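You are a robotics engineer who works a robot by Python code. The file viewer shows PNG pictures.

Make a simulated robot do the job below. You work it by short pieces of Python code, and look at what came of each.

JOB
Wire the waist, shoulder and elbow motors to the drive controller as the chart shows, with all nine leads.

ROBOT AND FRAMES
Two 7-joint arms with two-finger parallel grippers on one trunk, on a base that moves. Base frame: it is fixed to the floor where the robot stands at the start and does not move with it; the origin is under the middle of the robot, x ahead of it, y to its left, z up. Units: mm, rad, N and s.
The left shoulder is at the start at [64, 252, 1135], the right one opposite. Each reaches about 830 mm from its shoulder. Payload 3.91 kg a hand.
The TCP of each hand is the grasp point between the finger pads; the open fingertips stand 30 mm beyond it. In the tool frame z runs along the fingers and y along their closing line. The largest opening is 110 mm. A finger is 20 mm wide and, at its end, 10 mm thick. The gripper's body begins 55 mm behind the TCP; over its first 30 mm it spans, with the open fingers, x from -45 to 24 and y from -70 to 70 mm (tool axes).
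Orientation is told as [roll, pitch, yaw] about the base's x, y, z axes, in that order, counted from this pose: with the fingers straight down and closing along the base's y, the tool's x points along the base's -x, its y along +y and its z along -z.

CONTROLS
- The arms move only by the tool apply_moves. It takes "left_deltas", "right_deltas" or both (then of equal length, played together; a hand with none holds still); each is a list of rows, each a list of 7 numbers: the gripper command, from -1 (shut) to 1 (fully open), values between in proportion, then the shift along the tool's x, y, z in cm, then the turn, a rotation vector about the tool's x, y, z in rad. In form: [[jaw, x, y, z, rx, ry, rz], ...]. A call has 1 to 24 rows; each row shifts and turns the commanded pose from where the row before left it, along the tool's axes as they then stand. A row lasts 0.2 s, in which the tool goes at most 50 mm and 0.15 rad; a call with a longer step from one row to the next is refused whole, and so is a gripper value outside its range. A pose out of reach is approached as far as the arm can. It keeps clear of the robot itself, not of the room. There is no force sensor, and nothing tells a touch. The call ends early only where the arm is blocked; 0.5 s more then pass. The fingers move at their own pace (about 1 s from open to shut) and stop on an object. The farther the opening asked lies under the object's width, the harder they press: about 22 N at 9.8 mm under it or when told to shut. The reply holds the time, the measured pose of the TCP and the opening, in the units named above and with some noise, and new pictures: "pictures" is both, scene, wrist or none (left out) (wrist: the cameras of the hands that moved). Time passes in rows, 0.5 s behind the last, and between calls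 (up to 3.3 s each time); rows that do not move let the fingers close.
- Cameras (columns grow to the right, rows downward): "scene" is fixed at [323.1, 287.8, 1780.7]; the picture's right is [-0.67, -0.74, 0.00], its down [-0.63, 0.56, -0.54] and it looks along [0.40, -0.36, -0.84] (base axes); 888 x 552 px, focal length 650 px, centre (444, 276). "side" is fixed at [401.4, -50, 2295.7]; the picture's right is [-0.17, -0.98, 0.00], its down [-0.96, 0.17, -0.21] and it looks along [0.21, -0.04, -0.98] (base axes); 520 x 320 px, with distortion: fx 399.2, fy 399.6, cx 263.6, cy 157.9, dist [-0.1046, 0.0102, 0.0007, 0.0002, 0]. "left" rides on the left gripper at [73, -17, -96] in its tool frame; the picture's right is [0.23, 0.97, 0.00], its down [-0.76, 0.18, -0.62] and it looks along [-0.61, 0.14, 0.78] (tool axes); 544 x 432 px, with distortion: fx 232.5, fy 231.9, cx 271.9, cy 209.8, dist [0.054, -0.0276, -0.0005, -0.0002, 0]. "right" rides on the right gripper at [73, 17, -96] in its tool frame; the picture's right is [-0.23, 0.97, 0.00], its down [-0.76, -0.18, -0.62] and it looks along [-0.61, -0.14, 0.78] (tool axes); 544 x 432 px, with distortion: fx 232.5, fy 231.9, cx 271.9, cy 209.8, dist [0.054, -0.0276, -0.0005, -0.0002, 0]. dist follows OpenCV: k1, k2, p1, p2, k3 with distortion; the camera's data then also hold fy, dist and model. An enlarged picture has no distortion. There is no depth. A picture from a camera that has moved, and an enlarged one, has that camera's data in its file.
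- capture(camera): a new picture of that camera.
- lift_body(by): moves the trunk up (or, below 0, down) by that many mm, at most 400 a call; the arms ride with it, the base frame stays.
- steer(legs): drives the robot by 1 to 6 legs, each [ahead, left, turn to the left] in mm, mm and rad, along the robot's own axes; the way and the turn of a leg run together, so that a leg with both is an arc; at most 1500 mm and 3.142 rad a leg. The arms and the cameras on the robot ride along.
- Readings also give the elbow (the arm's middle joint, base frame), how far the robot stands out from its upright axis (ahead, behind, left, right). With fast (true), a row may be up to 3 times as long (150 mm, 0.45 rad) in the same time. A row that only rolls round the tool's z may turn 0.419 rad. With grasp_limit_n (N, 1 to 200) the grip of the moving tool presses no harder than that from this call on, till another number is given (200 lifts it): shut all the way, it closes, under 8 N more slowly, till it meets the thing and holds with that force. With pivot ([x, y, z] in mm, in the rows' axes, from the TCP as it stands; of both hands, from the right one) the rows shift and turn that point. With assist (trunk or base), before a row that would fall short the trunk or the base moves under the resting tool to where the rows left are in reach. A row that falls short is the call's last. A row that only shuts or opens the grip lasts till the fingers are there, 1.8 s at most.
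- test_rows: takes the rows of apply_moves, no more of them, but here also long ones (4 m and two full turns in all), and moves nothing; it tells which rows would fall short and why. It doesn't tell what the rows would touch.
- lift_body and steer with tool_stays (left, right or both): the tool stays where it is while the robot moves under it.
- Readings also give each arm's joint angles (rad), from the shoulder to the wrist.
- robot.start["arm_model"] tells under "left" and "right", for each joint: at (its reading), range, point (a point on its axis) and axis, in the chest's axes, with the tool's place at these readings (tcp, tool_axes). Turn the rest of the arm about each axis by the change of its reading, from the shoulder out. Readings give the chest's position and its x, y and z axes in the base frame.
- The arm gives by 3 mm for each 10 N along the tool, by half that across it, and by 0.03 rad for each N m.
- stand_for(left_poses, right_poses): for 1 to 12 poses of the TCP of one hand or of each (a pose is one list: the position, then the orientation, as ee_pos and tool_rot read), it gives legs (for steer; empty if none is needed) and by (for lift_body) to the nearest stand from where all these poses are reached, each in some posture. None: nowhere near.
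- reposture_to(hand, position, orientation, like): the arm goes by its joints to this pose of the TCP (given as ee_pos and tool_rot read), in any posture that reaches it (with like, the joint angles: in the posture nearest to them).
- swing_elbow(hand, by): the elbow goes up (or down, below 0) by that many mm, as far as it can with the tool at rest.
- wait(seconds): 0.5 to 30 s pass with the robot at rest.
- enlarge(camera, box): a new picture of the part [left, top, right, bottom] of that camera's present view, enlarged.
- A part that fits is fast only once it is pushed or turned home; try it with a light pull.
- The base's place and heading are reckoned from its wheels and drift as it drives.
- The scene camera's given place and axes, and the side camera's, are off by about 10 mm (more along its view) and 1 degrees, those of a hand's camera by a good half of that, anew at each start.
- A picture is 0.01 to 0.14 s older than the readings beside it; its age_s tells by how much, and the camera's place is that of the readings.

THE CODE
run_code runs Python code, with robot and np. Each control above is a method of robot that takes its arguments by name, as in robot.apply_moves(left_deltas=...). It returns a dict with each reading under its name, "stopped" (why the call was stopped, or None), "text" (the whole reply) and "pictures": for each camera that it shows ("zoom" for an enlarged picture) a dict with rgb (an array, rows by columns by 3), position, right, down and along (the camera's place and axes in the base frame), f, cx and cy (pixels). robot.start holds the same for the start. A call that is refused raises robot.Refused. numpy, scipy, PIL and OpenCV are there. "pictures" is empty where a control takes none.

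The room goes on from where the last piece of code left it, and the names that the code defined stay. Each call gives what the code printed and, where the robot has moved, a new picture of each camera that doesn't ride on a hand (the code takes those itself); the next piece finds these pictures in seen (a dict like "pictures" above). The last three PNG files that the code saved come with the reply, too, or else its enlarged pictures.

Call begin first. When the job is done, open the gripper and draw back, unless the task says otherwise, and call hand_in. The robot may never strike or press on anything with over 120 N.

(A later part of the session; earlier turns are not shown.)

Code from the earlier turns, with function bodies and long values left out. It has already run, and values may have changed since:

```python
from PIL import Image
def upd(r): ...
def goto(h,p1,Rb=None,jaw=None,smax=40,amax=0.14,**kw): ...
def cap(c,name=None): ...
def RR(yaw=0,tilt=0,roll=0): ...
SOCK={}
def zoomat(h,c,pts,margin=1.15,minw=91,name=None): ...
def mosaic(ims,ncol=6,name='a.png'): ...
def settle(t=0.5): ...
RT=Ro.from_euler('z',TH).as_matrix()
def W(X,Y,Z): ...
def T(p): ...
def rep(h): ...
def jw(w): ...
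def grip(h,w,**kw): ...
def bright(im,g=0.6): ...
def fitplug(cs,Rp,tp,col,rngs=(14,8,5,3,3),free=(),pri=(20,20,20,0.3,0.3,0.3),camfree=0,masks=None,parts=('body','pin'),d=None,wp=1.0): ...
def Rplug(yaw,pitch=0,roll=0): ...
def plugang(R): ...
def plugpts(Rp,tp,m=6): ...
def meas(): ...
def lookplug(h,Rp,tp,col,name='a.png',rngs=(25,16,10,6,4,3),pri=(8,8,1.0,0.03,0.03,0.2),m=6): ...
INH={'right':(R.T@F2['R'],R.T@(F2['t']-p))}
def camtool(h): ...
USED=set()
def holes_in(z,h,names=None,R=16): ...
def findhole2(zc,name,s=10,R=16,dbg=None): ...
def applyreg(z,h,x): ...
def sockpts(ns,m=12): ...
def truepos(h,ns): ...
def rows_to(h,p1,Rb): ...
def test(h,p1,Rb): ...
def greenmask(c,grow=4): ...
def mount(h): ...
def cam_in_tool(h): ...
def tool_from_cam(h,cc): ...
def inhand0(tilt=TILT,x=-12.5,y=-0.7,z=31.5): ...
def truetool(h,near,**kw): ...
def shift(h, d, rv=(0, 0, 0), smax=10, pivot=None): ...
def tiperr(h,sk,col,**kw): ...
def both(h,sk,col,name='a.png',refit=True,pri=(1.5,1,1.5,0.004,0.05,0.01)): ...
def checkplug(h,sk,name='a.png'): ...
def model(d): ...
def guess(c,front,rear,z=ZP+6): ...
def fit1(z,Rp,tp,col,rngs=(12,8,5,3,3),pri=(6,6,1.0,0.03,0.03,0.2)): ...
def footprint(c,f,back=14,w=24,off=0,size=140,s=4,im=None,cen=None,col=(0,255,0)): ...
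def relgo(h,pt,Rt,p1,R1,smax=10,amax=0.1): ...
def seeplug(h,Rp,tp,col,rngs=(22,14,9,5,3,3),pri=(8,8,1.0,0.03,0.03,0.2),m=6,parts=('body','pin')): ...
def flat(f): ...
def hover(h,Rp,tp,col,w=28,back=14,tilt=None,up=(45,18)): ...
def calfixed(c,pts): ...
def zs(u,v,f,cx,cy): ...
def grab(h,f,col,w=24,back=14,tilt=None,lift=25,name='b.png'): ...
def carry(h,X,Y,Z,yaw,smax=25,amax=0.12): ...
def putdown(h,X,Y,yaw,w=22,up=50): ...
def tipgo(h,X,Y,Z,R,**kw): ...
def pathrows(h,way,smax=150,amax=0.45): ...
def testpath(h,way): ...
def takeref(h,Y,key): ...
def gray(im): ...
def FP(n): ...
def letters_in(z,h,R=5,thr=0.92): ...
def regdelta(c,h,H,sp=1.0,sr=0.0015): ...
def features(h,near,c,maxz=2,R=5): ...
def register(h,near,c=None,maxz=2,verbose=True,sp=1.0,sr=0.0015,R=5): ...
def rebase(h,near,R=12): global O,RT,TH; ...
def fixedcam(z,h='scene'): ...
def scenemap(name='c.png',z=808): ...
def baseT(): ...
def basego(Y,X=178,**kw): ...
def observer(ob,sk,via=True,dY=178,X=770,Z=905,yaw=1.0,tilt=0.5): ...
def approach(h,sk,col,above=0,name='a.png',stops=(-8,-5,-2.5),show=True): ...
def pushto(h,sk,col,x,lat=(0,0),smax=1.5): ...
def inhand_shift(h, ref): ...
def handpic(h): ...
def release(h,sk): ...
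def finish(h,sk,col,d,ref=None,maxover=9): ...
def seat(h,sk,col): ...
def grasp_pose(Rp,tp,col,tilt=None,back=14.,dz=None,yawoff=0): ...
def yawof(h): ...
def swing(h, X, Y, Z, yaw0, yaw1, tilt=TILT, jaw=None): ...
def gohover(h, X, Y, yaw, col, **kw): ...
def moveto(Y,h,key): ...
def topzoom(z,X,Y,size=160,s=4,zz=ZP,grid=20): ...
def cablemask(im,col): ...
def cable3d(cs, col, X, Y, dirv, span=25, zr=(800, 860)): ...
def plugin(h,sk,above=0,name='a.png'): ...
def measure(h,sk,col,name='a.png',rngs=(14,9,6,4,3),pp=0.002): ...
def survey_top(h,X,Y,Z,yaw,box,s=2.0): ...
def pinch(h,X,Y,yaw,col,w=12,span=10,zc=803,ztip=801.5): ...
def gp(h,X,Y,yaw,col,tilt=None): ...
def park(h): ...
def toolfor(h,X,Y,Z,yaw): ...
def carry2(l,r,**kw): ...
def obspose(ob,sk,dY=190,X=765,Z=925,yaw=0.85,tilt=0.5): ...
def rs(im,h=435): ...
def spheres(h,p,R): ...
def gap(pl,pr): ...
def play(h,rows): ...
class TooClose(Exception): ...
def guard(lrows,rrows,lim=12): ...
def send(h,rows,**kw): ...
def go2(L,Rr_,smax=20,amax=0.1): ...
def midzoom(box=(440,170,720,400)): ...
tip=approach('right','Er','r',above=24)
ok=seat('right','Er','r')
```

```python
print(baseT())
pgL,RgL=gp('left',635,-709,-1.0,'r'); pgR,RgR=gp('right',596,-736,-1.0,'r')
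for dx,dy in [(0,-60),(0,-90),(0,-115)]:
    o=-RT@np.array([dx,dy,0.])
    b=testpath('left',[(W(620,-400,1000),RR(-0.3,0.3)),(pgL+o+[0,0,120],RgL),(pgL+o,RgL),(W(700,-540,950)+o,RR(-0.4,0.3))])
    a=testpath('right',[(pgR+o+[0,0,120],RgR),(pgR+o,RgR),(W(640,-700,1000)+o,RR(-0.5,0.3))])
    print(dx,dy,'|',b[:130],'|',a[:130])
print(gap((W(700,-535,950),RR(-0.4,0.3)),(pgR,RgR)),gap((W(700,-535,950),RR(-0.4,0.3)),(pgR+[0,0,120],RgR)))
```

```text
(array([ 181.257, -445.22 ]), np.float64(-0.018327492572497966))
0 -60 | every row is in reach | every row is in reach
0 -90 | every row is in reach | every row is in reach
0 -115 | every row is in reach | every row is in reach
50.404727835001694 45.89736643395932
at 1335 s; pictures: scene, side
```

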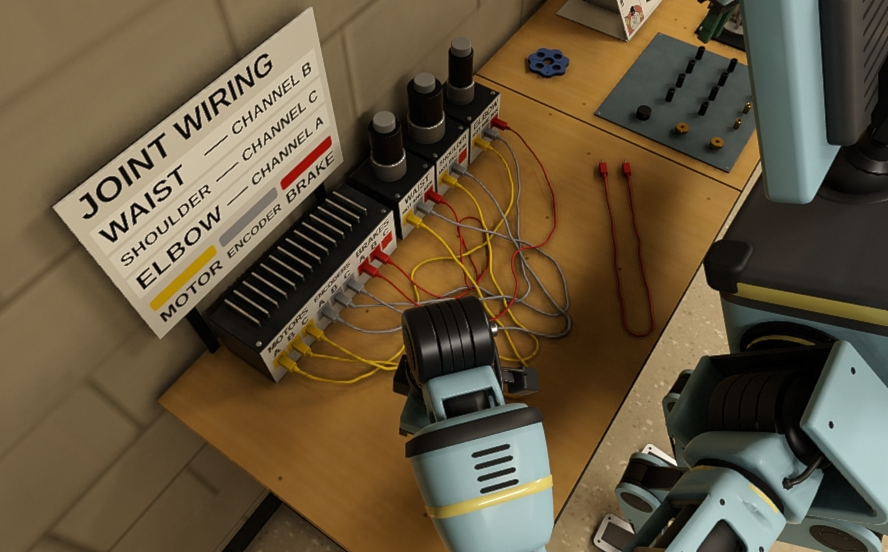

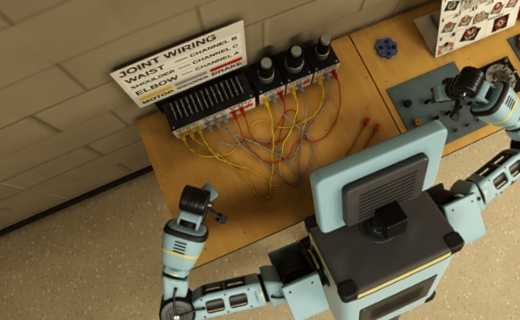

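```python
moveto(-535,'left','Wr')
goto('left',W(640,-560,970),RR(-0.4,0.3),jaw=jw(30))
f=gohover('left',635,-709,-1.0,'r')
```

```text
base (array([ 176.348, -534.223]), np.float64(-0.017327492572497966))
left reg ['Cr'] 34 [ 1.    2.55 -1.24] [ 0.1 -1.4  0.7] 0.08
rebase [-0.5 -2.9] -0.0011 dz 1.0 35 res 0.7927974364779269
left reg [] 29 [ 0.18  0.44 -0.76] [-0.8  0.1 -1.1] 0.03
plug [ 642.7 -721.2  805.9] [-0.978  0.001 -0.01 ] 0.14 0.94 140
plug [ 642.4 -721.   805.3] [-0.973 -0.007  0.003] 0.37 0.91 148
left T [ 630.5 -700.7  849.8] roll,tilt,yaw [ 0.002  0.3   -0.975] w 30.0 [2.014, -0.138, -1.857, 1.421, -1.752, 1.047, -2.457] t 1346.2
at 1346 s; pictures: scene, side, a.png
```

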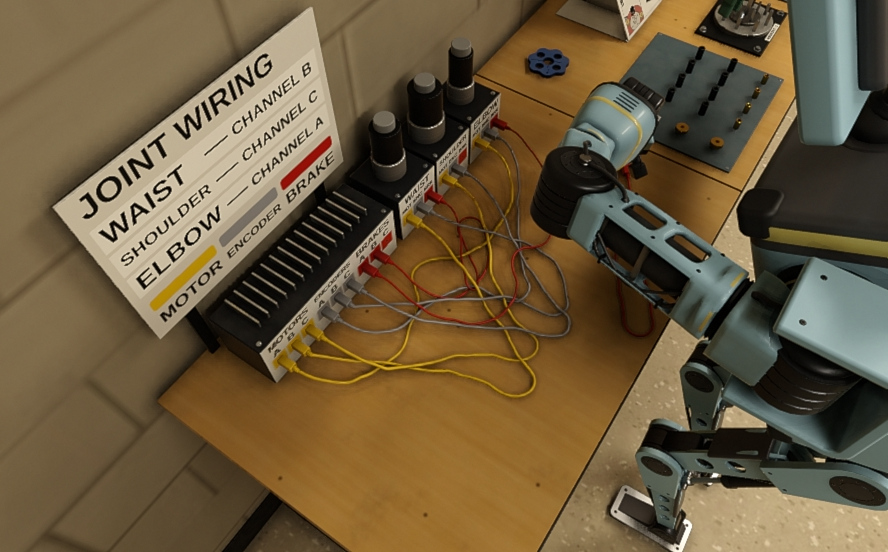

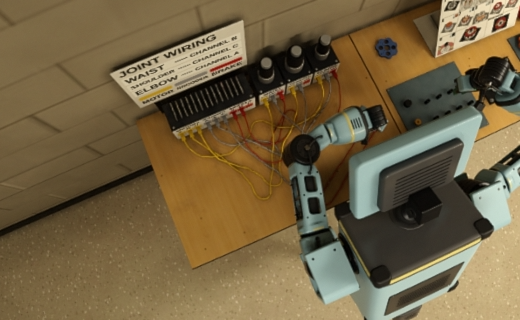

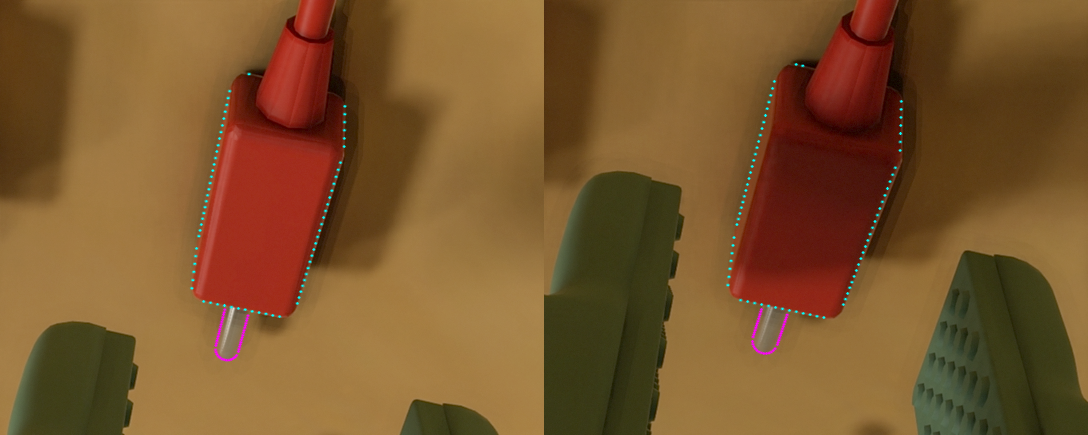

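```python
wd=grab('left',f,'r',w=24,lift=30); print(wd)
if 12.5<wd<16:
    carry('left',695,-650,900,-0.75,smax=12); carry('left',740,-530,942,-0.35,smax=12); settle()
    goto('right',W(580,-800,1000),RR(-0.8,0.3),jaw=jw(30))
    f=gohover('right',596,-736,-1.0,'r')
```

```text
left T [ 631.4 -702.4  832.2] roll,tilt,yaw [-0.005  0.304 -0.973] w 13.7 [1.981, -0.141, -1.878, 1.4, -1.775, 1.019, -2.461] t 1349.4
13.7
plug [ 604.6 -747.5  806.1] [-0.982  0.002  0.038] 0.28 0.95 128
plug [ 604.3 -745.5  806. ] [-0.983 -0.002  0.012] 0.21 0.8 127
right T [ 591.6 -727.3  851.9] roll,tilt,yaw [-0.004  0.296 -0.983] w 30.3 [1.967, 0.681, -1.826, 2.161, -1.97, 1.592, -0.648] t 1361.6
at 1362 s; pictures: scene, side, b.png, a.png
```

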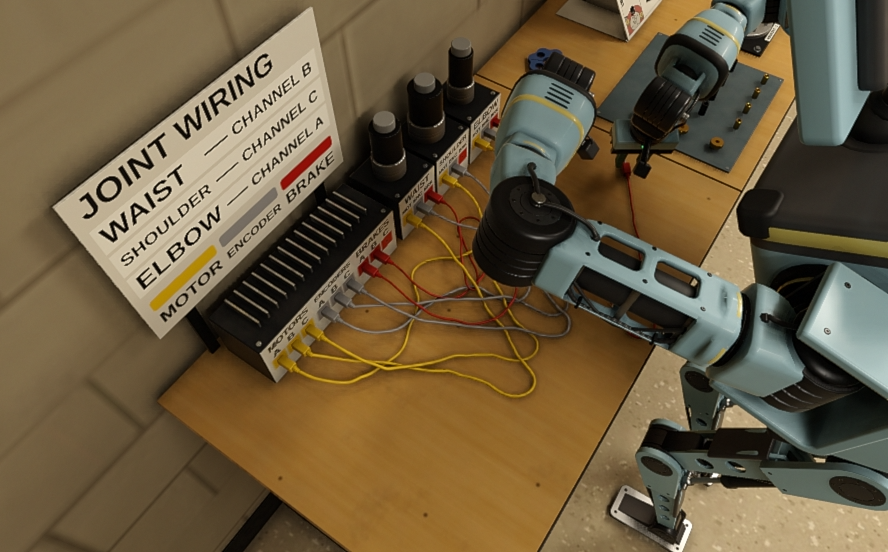

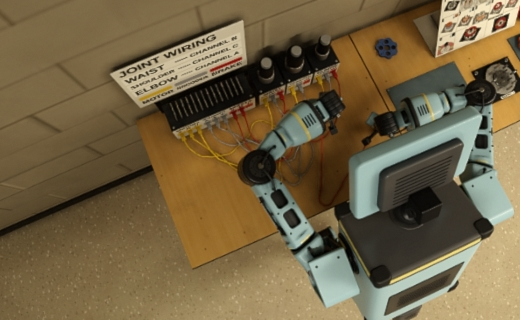

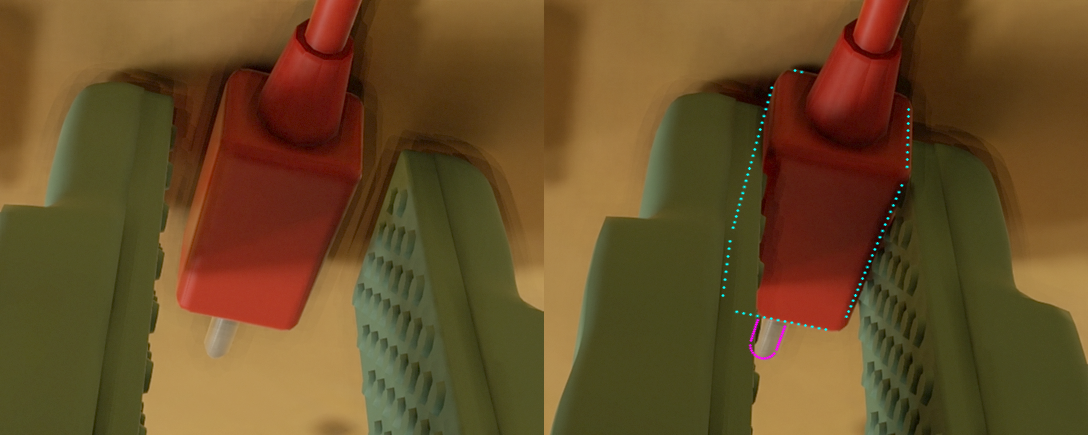

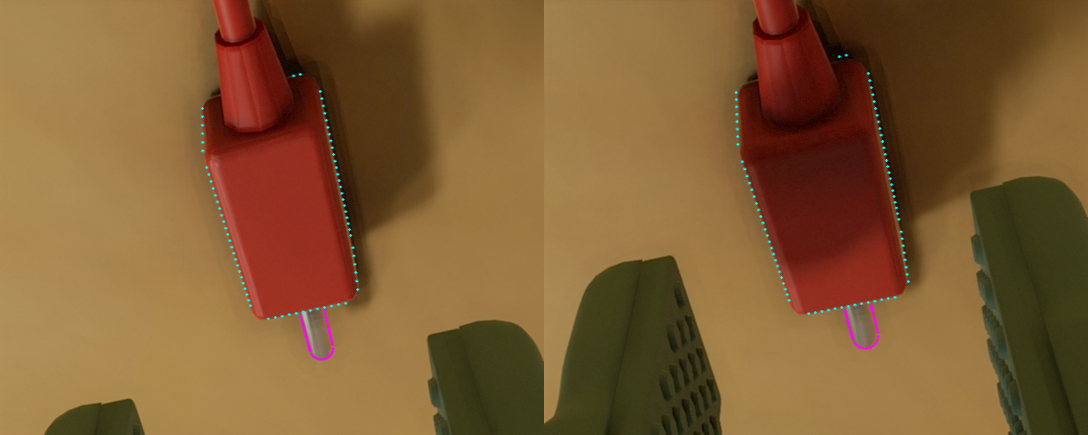

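```python
wd=grab('right',f,'r',w=24,lift=30); print(wd)
if 12.5<wd<16:
    carry2((745,-470,955,-0.15),(630,-725,930,-0.8),smax=12)
    carry2((740,-413,960,0),(720,-665,965,-0.2),smax=12)
    basego(-427); settle()
    carry2((745,-305,945,0),(750,-540,950,0),smax=12); settle()
    rebase('right',W(*SOCK['Sg']),R=16)
    c,x,H=register('right',W(*SOCK['Sr'])); c,x,H=register('left',W(*SOCK['Cr']))
    mosaic([bright(cap('left')['rgb']),bright(cap('right')['rgb'])],2,'a.png')
```

```text
right T [ 591.2 -726.8  833.4] roll,tilt,yaw [-0.005  0.305 -0.982] w 14.1 [1.932, 0.667, -1.848, 2.14, -2.018, 1.578, -0.639] t 1364.5
14.1
base (array([ 178.677, -424.542]), np.float64(-0.024238848163339766))
right reg [] 26 [-1.53 -0.23  0.17] [-2.7 -0.5  2.8] 0.04
rebase [ 1.7 -0. ] -0.003 dz -0.2 26 res 0.02380734062117368
right reg [] 22 [-0.03 -0.1   0.12] [-2.3 -0.5  0.1] 0.04
left reg [] 20 [ 0.81 -0.04 -0.12] [ 0.  -0.4  1.5] 0.05
at 1374 s; pictures: scene, side, b.png, a.png
```

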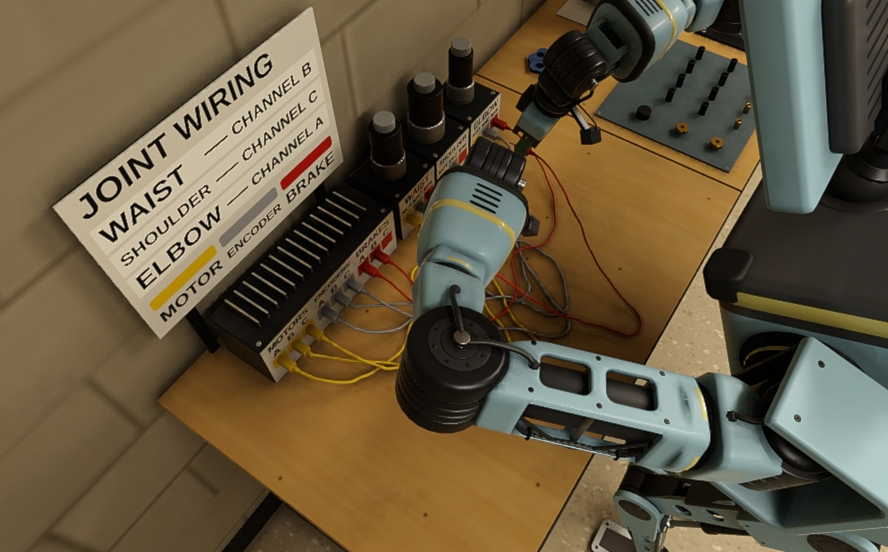

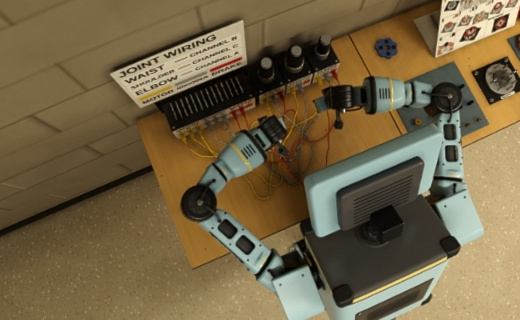

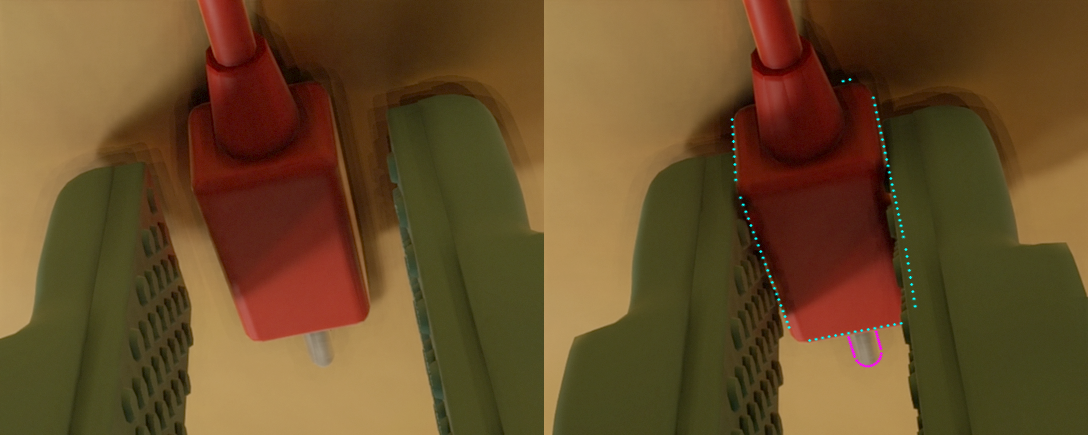

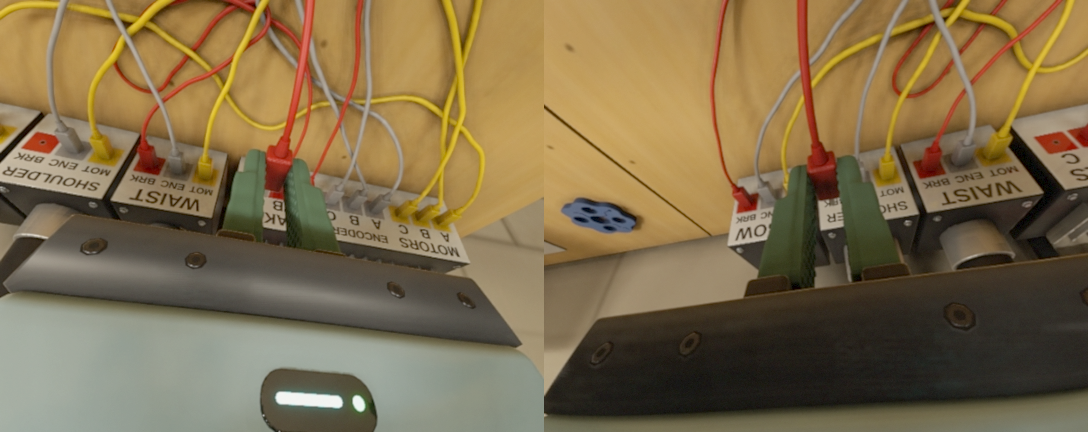

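```python
go2(toolfor('left',800,SOCK['Cr'][1],882,0),obspose('right','Cr',yaw=0.75),smax=12); settle()
INH['left']=measure('left','Cr','r',name='b.png')
tip=approach('left','Cr','r',above=24); print(tip)
```

```text
left reg [] 8 [ 1.24 -0.4  -0.29] [-0.2 -0.2  0.5] 0.03
right reg ['Cr'] 25 [ 1.45 -0.44 -0.41] [-1.2 -2.  -0.5] 0.05
in hand [-13.8   -1.1   32.76] -> [-12.81  -0.92  31.16] turn [ 0.001 -0.     0.003] 0.85 0.62 | free turn [0.001 0.001 0.009] tip diff [ 0.07  0.11 -0.07]
start [-49.02   0.34  32.03] [-0.001 -0.     0.005]
above [-12.24  -0.38  24.19] [-0.002 -0.    -0.004]
-12.0 [-12.05  -0.08   0.41] [ 0.006  0.004 -0.004]
-8 [-8.51 -0.21 -0.83] [ 0.006  0.003 -0.002]
-5 [-4.94 -0.29  0.08] [ 0.006  0.005 -0.004]
left reg [] 5 [ 1.39 -1.2  -0.38] [ 0.1 -0.1 -0. ] 0.05
right reg ['Cr'] 13 [ 1.33 -0.46 -0.53] [-0.9 -2.5 -0.4] 0.06
by holder: tip [-2.79  0.01  0.19] [ 0.007  0.005 -0.003]
by fit:    tip [-2.31  0.22  0.03] [0.007 0.005 0.002] 0.5 0.85
[-2.313  0.216  0.03 ]
at 1383 s; pictures: scene, side, b.png, a.png
```

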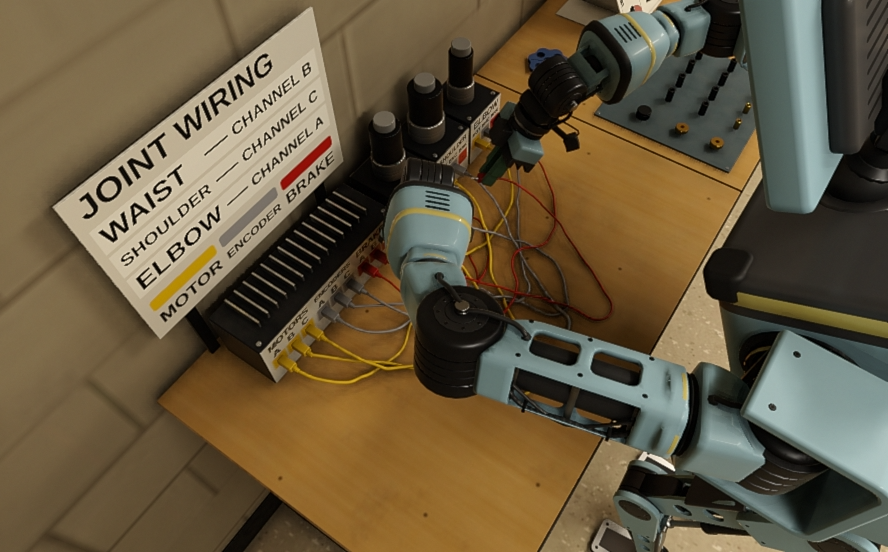

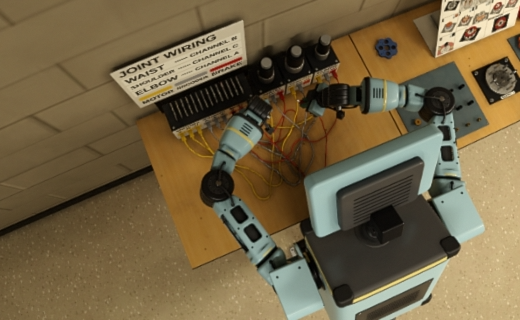

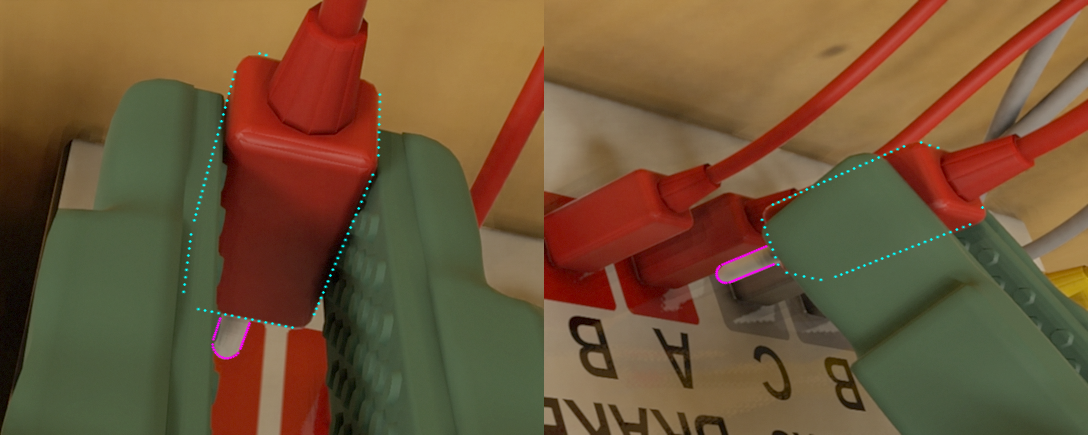

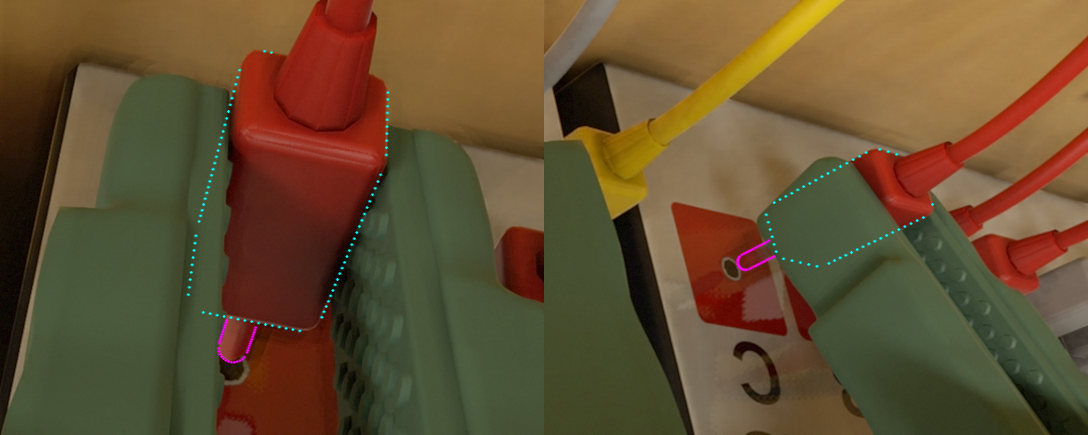

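```python
ok=seat('left','Cr','r'); print(ok)
if ok:
    release('left','Cr'); checkplug('right','Cr','c.png')
    carry('right',770,SOCK['Sr'][1],905,0,smax=12)
    observer('left','Sr',dY=190,yaw=0.75,Z=925,X=765)
    carry('right',800,SOCK['Sr'][1],884,0,smax=10); settle()
    INH['right']=measure('right','Sr','r',name='b.png')
    tip=approach('right','Sr','r',above=24); print(tip)
```

```text
cmd 4.0 [ 3.2   0.02 -0.01] [ 0.008  0.006 -0.003] 13.7
slip (array([0., 0.]), 1.0)
cmd 14.0 [ 9.62 -0.02 -0.15] [ 0.007  0.015 -0.003] 13.7
cmd 17.0 [13.48 -0.02 -0.13] [ 0.006  0.013 -0.005] 13.7
cmd 18.4 [13.88 -0.02 -0.17] [ 0.008  0.015 -0.002] 13.7
cmd 19.8 [13.89 -0.03 -0.19] [ 0.008  0.018 -0.002] 13.7
slip (array([0., 0.]), 0.99)
cmd 11.9 [13.85 -0.02 -0.09] [ 0.004  0.002 -0.004] 13.7
slip (array([0., 0.]), 0.99)
cmd 14.4 [13.87 -0.02 -0.09] [ 0.006  0.004 -0.002] 13.7
True
right reg [] 16 [ 1.25 -0.48 -0.06] [-1.4 -0.8 -0.8] 0.05
Cr offset [0.46 0.04 0.17] [-0.002  0.007  0.022] 0.56 0.9
left T [ 765.1 -357.6  924. ] roll,tilt,yaw [-0.002  0.5   -0.742] w 0.0 [2.103, 0.539, -1.815, 1.684, -1.772, 0.908, -2.63] t 1403.1
right reg [] 11 [ 0.43 -0.5   0.47] [-0.7 -0.1  0.5] 0.04
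left reg ['Sr'] 22 [ 2.18  0.24 -0.58] [-0.1 -1.2  0.9] 0.06
in hand [-13.8    0.    32.76] -> [-13.95  -0.02  32.62] turn [0.    0.001 0.001] 0.5 0.86 | free turn [-0.     0.01   0.001] tip diff [-0.08  0.02 -0.09]
start [-49.08   1.43  34.23] [-0.001 -0.001  0.003]
above [-12.92  -0.2   24.18] [-0.001  0.001  0.002]
-12.0 [-11.93   0.42  -0.48] [0.006 0.004 0.003]
-8 [-7.89 -0.65  0.82] [-0.001  0.    -0.006]
-5 [-4.7   0.34 -0.35] [-0.002  0.001 -0.006]
right reg [] 5 [0.29 0.03 0.49] [ 0.3 -0.1 -0.2] 0.02
left reg ['Sr'] 17 [ 2.06  0.04 -0.48] [ 0.3 -0.9  2.1] 0.05
by holder: tip [-1.94 -0.12 -0.46] [-0.001 -0.001 -0.006]
by fit:    tip [-2.05 -0.2  -0.45] [-0.001  0.009 -0.008] 0.57 0.74
[-2.048 -0.202 -0.449]
at 1411 s; pictures: scene, side, c.png, b.png, a.png
```

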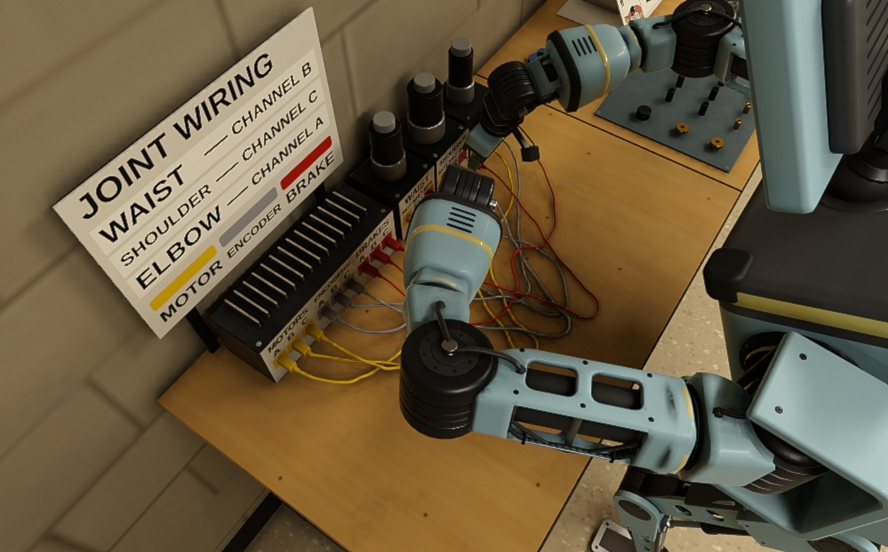

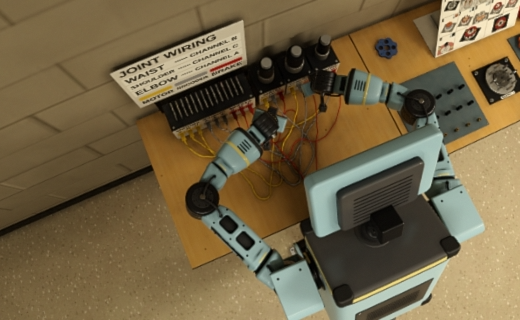

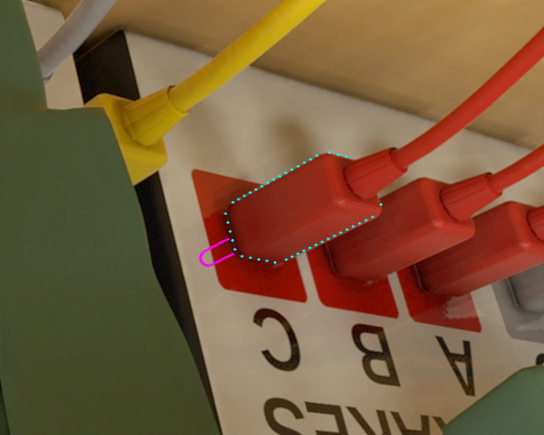

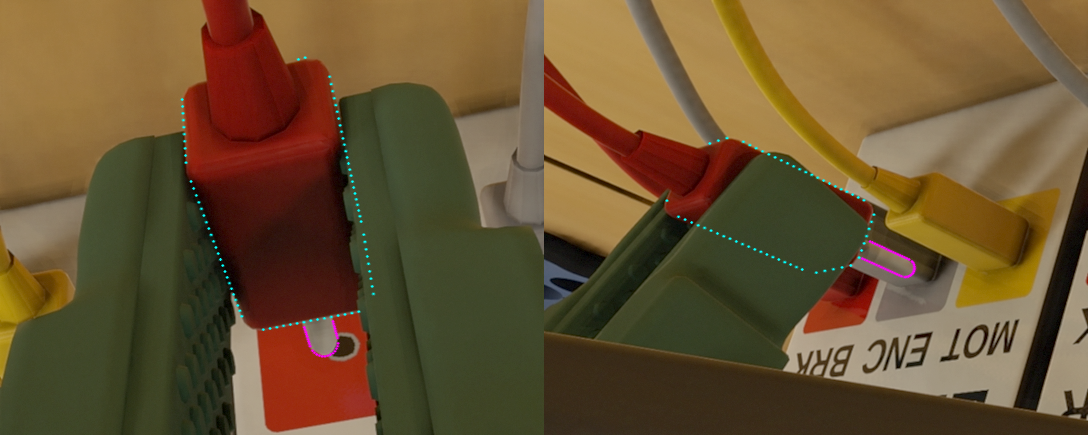

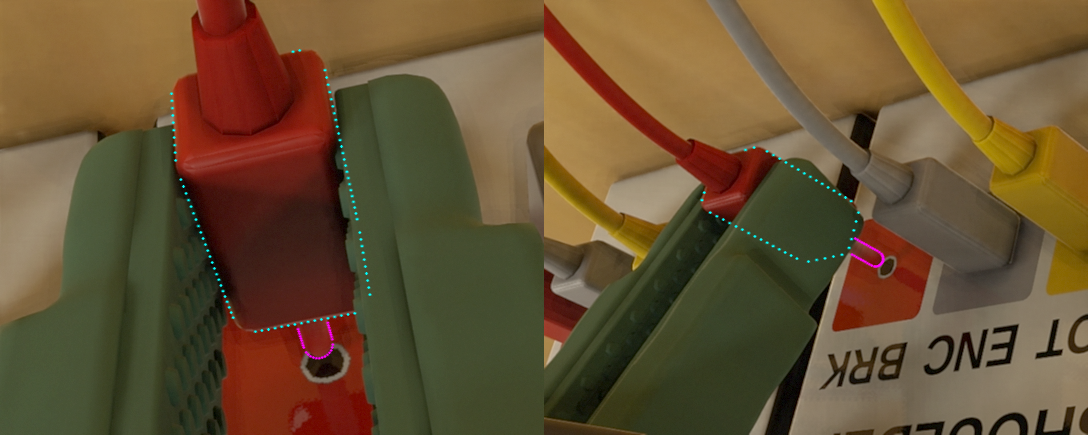

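```python
shift('right',[0,0.1,0.3]); settle()
ok=seat('right','Sr','r'); print(ok)
if ok:
    release('right','Sr'); checkplug('left','Sr','b.png')
print(len(USED))
```

```text
cmd 4.0 [ 3.58  0.1  -0.11] [-0.001  0.001 -0.006] 14.1
slip (array([0., 0.]), 1.0)
cmd 14.0 [ 9.91  0.04 -0.02] [-0.004  0.015 -0.006] 14.1
cmd 17.0 [13.93  0.03  0.03] [-0.001  0.01  -0.004] 14.1
cmd 18.4 [13.94  0.01 -0.  ] [-0.001  0.013 -0.004] 14.1
slip (array([0., 0.]), 1.0)
cmd 11.9 [13.95 -0.01  0.08] [ 0.     0.002 -0.005] 14.1
slip (array([0., 0.]), 1.0)
cmd 14.4 [13.95  0.01  0.07] [-0.001  0.006 -0.004] 14.1
True
left reg [] 20 [ 2.4   0.24 -0.36] [-0.1  0.2  0.8] 0.04
Sr offset [ 0.42 -0.04  0.1 ] [ 0.003  0.006 -0.002] 0.3 0.88
18
at 1425 s; pictures: scene, side, b.png
```

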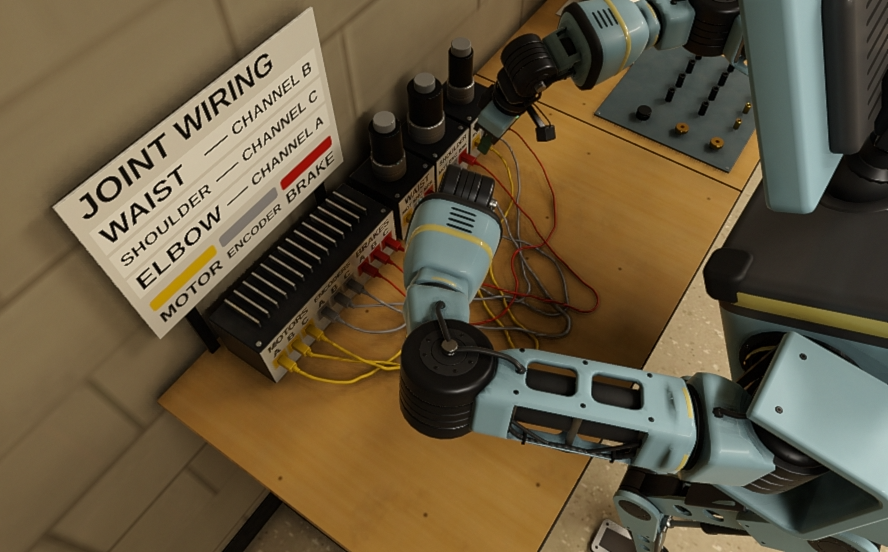

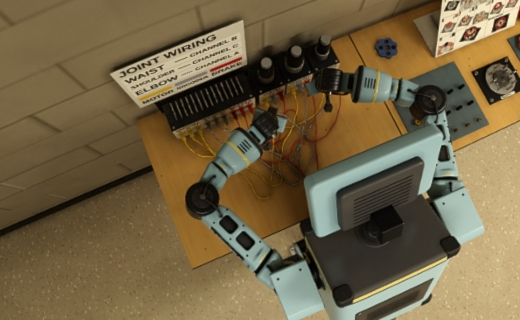

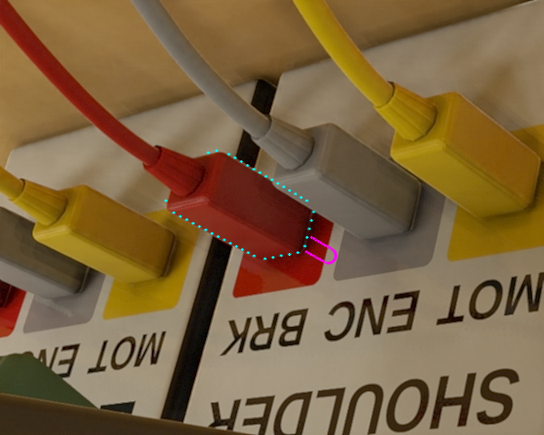

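```python
goto('left',W(720,-250,980),RR(0,0.2),smax=25); grip('left',110)
goto('right',W(740,-600,980),RR(0,0.2),smax=25); grip('right',110)
def triple(h,keys):
    s=SOCK[keys[1]][1]
    goto(h,W(785,s,945),RR(0,0.15),smax=25); settle()
    c,x,H=register(h,W(*SOCK[keys[1]]),verbose=False)
    out=[]
    for sk in keys:
        col=sk[1]; Rp=Rplug(0); tp=W(*SOCK[sk]); z=applyreg(zoomat(h,c,plugpts(Rp,tp,4),1.0),h,x)
        f=fitplug([z],Rp,tp,col,rngs=(10,6,3),pri=(3,0.3,0.1,0.01,0.005,0.02),parts=('body',),masks=[greenmask(z)])
        out.append('%s %s %.2f'%(sk,(T(f['t'])-SOCK[sk]).round(1),f['inl']))
    print(len(H),' | '.join(out))
    pts=np.vstack([plugpts(Rplug(0),W(*SOCK[k]),6) for k in keys]); z=applyreg(zoomat(h,c,pts,1.0),h,x)
    return bright(z['rgb'])[::-1,::-1]
goto('left',W(720,-100,980),RR(0,0.2),smax=30)
imsR=[triple('right',k) for k in (['Ey','Eg','Er'],['Sy','Sg','Sr'],['Wy','Wg','Wr'])][::-1]
goto('right',W(720,-600,1000),RR(0,0.2),smax=30)
imsL=[triple('left',k) for k in (['Ay','By','Cy'],['Ag','Bg','Cg'],['Ar','Br','Cr'])]
mosaic(imsL,3,'a.png'); mosaic(imsR,3,'b.png')
```

```text
18 Ey [1.6 0.1 0. ] 0.70 | Eg [ 1. -0.  0.] 0.84 | Er [ 0.8 -0.1  0. ] 0.90
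20 Sy [1.6 0.1 0. ] 0.67 | Sg [0.8 0.2 0. ] 0.89 | Sr [ 0.9 -0.   0. ] 0.86
20 Wy [1.7 0.  0. ] 0.87 | Wg [ 0.6 -0.  -0. ] 0.92 | Wr [0.7 0.  0. ] 0.89
12 Ay [1.6 0.  0. ] 0.65 | By [1.7 0.  0. ] 0.69 | Cy [ 1.5 -0.1  0. ] 0.68
15 Ag [ 0.9 -0.2 -0. ] 0.91 | Bg [ 0.3 -0.2 -0. ] 0.80 | Cg [ 0.2  0.1 -0. ] 0.86
12 Ar [0.4 0.1 0. ] 0.88 | Br [0.7 0.1 0. ] 0.84 | Cr [ 0.7 -0.   0. ] 0.84
at 1446 s; pictures: scene, side, a.png, b.png
```

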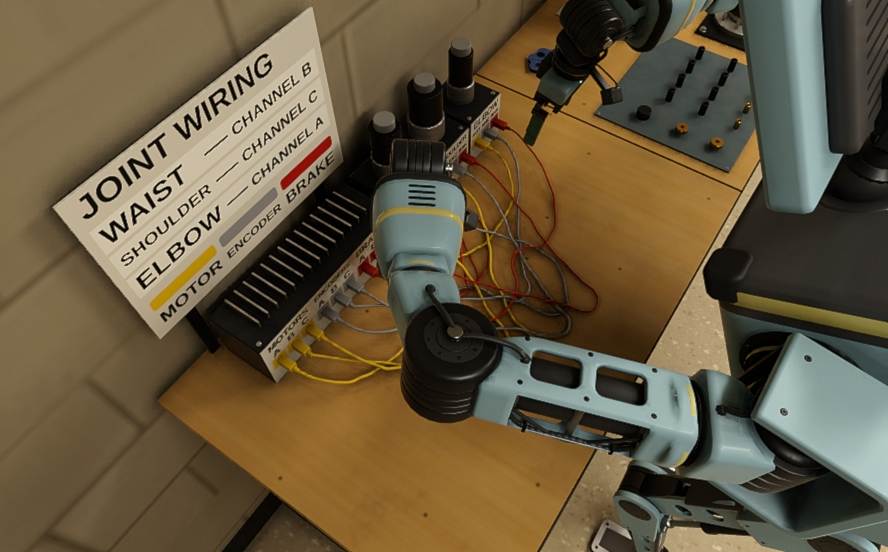

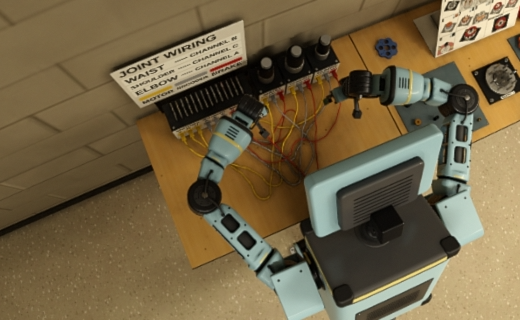

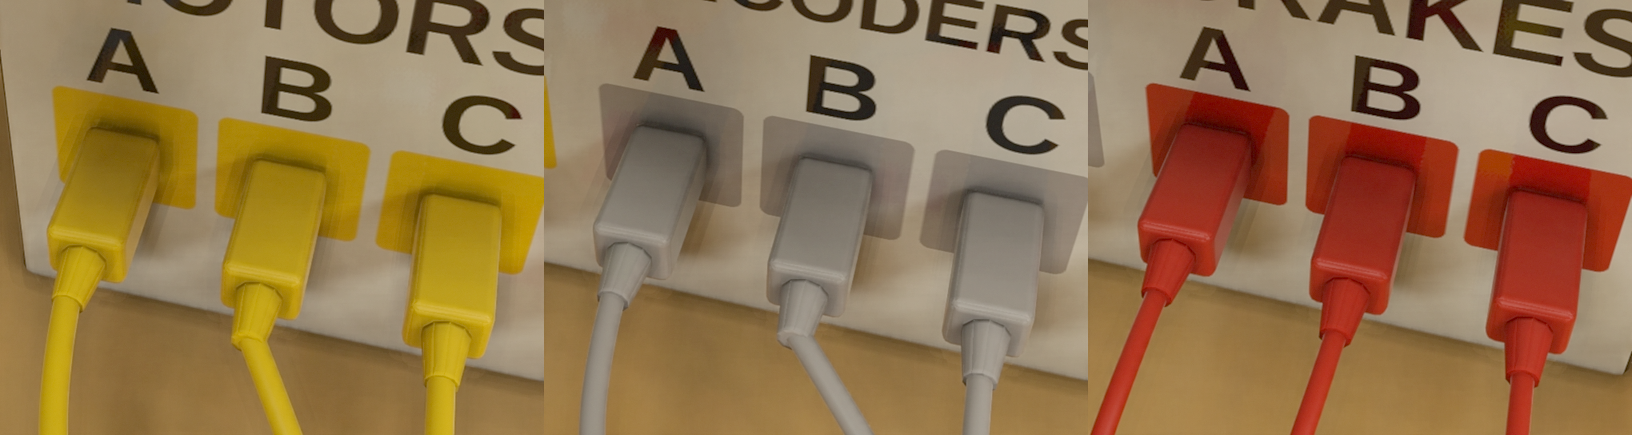

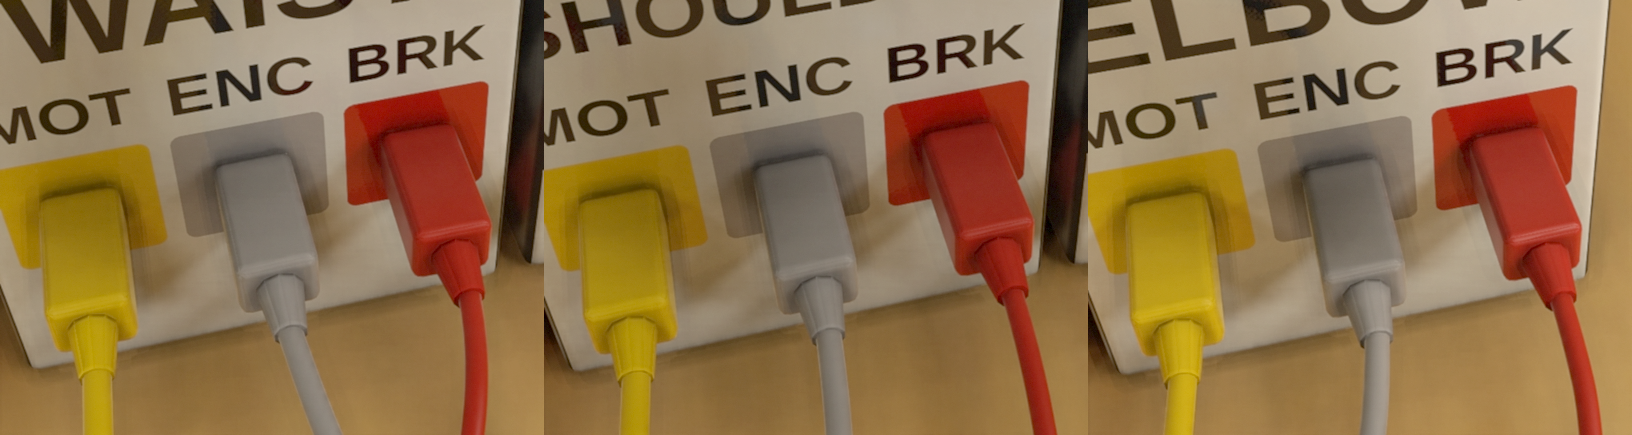

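```python
goto('left',W(700,-250,1010),RR(0,0.15),smax=25)
goto('left',W(540,60,1090),RR(0.3,0.1)); goto('left',W(500,170,1100),RR(0.3,0.1))
goto('right',W(540,-850,1090),RR(-0.3,0.1)); settle(); upd(robot.wait(seconds=2)); rep('left'); rep('right')
Image.fromarray(midzoom((250,95,630,415))).save('a.png')
Image.fromarray(robot.enlarge(camera='scene',box=[40,0,360,340])['pictures']['zoom']['rgb']).save('b.png')
scenemap('c.png')
```

```text
left T [ 498.3  172.7 1100.5] roll,tilt,yaw [0.005 0.103 0.303] w 109.9 [2.431, 1.777, -1.452, 1.834, -1.559, 1.998, -2.773] t 1456.0
right T [ 540.3 -848.8 1091.5] roll,tilt,yaw [ 0.001  0.098 -0.3  ] w 110.2 [2.276, 1.477, -1.388, 2.15, -1.386, 1.862, -2.168] t 1456.0
at 1456 s; pictures: scene, side, a.png, b.png, c.png
```

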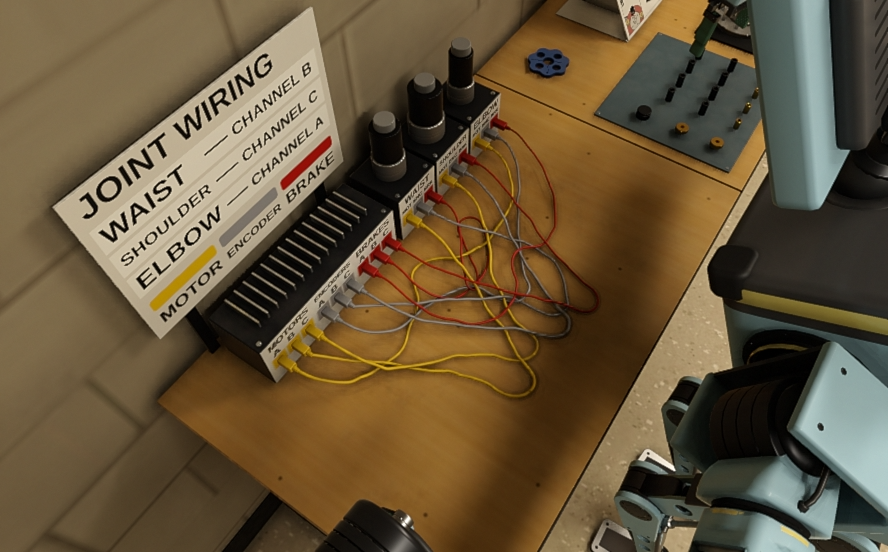

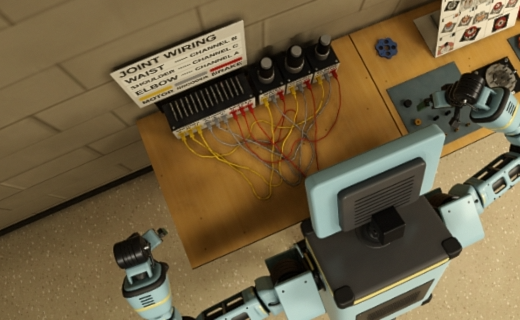

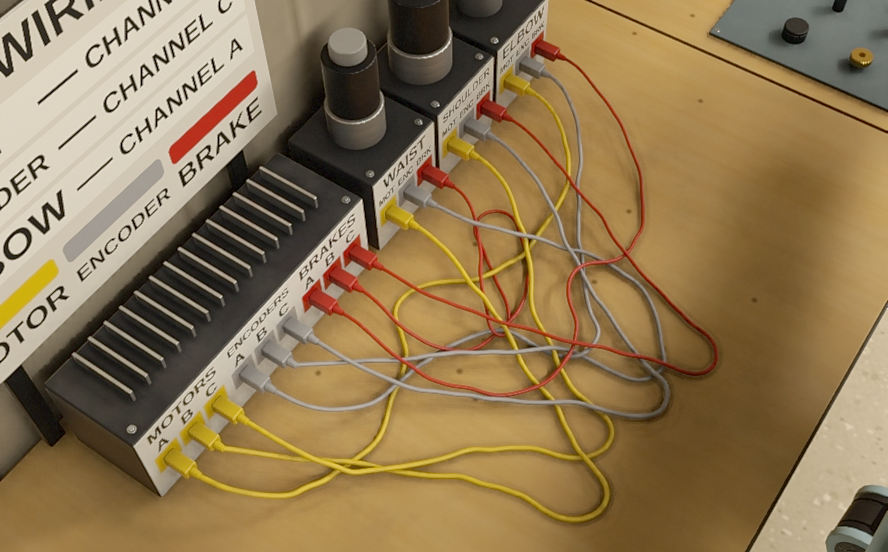

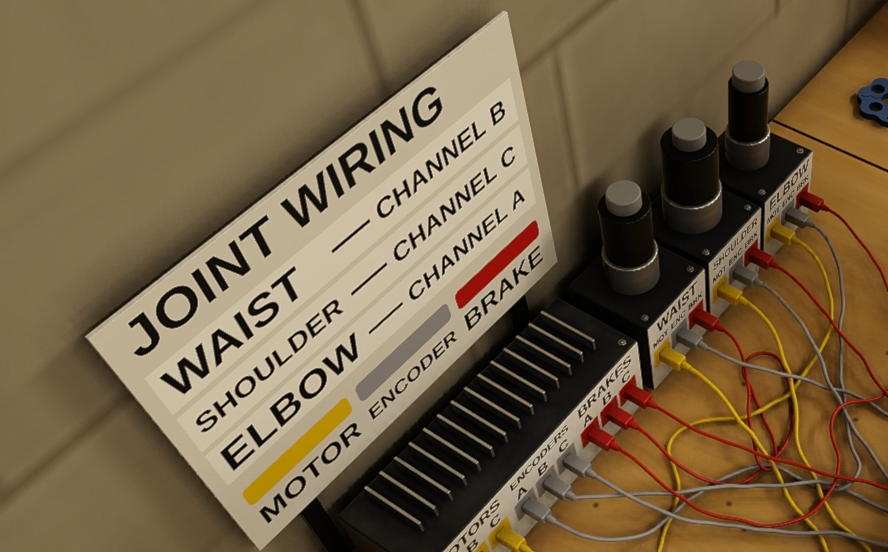

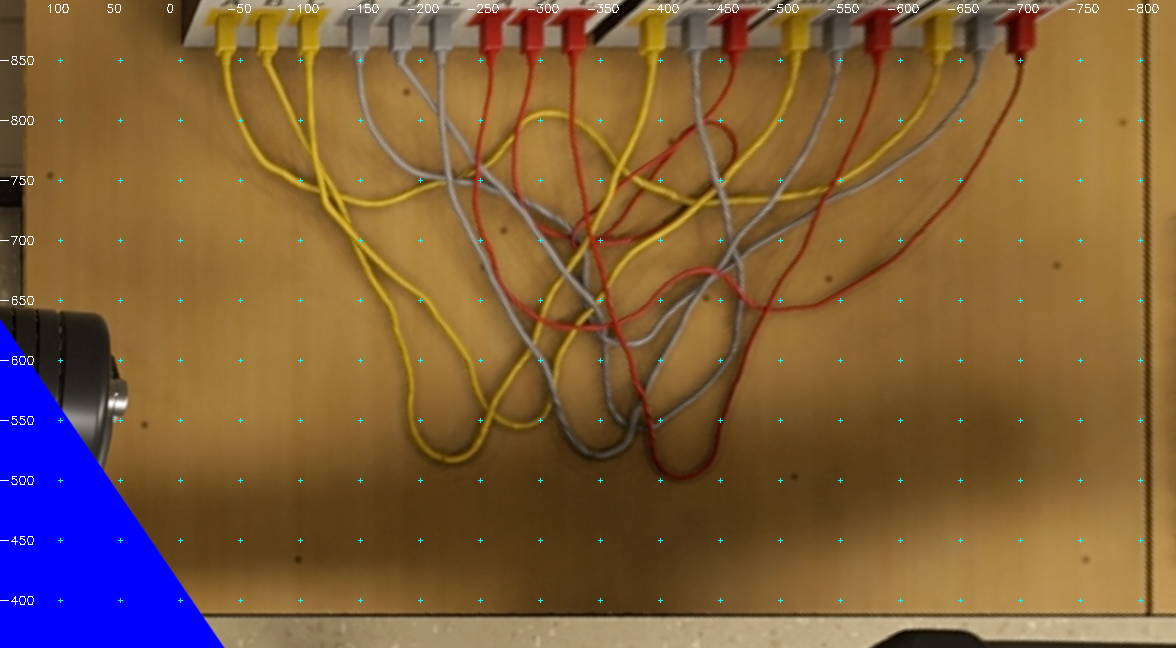

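```python
Image.fromarray(midzoom((300,318,470,405))).save('a.png')
Image.fromarray(midzoom((455,300,570,405))).save('b.png')
```

```text
at 1456 s; pictures: a.png, b.png
```

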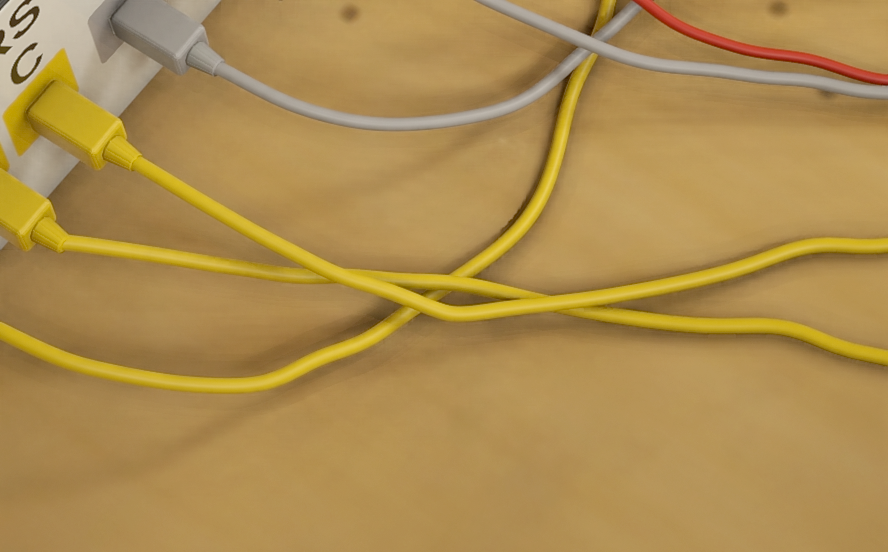

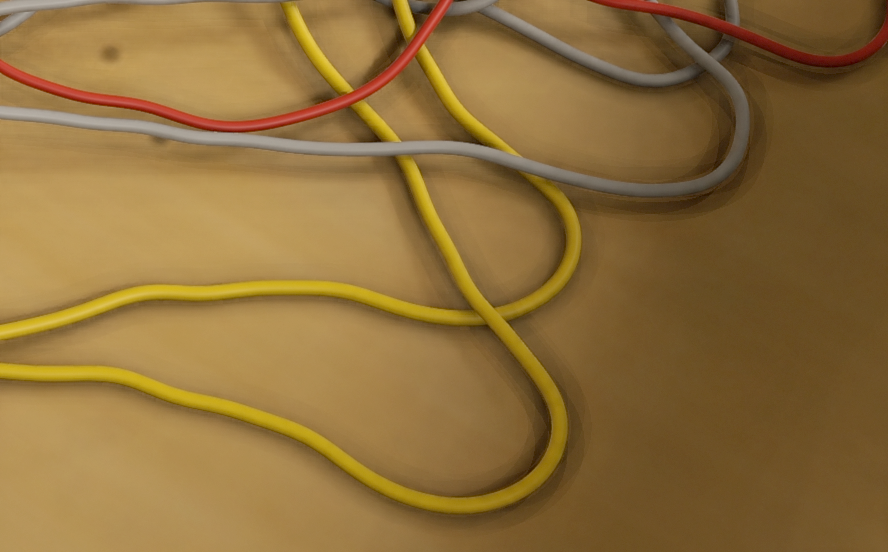

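Request:
hand_in()

```text
Handed in.
```

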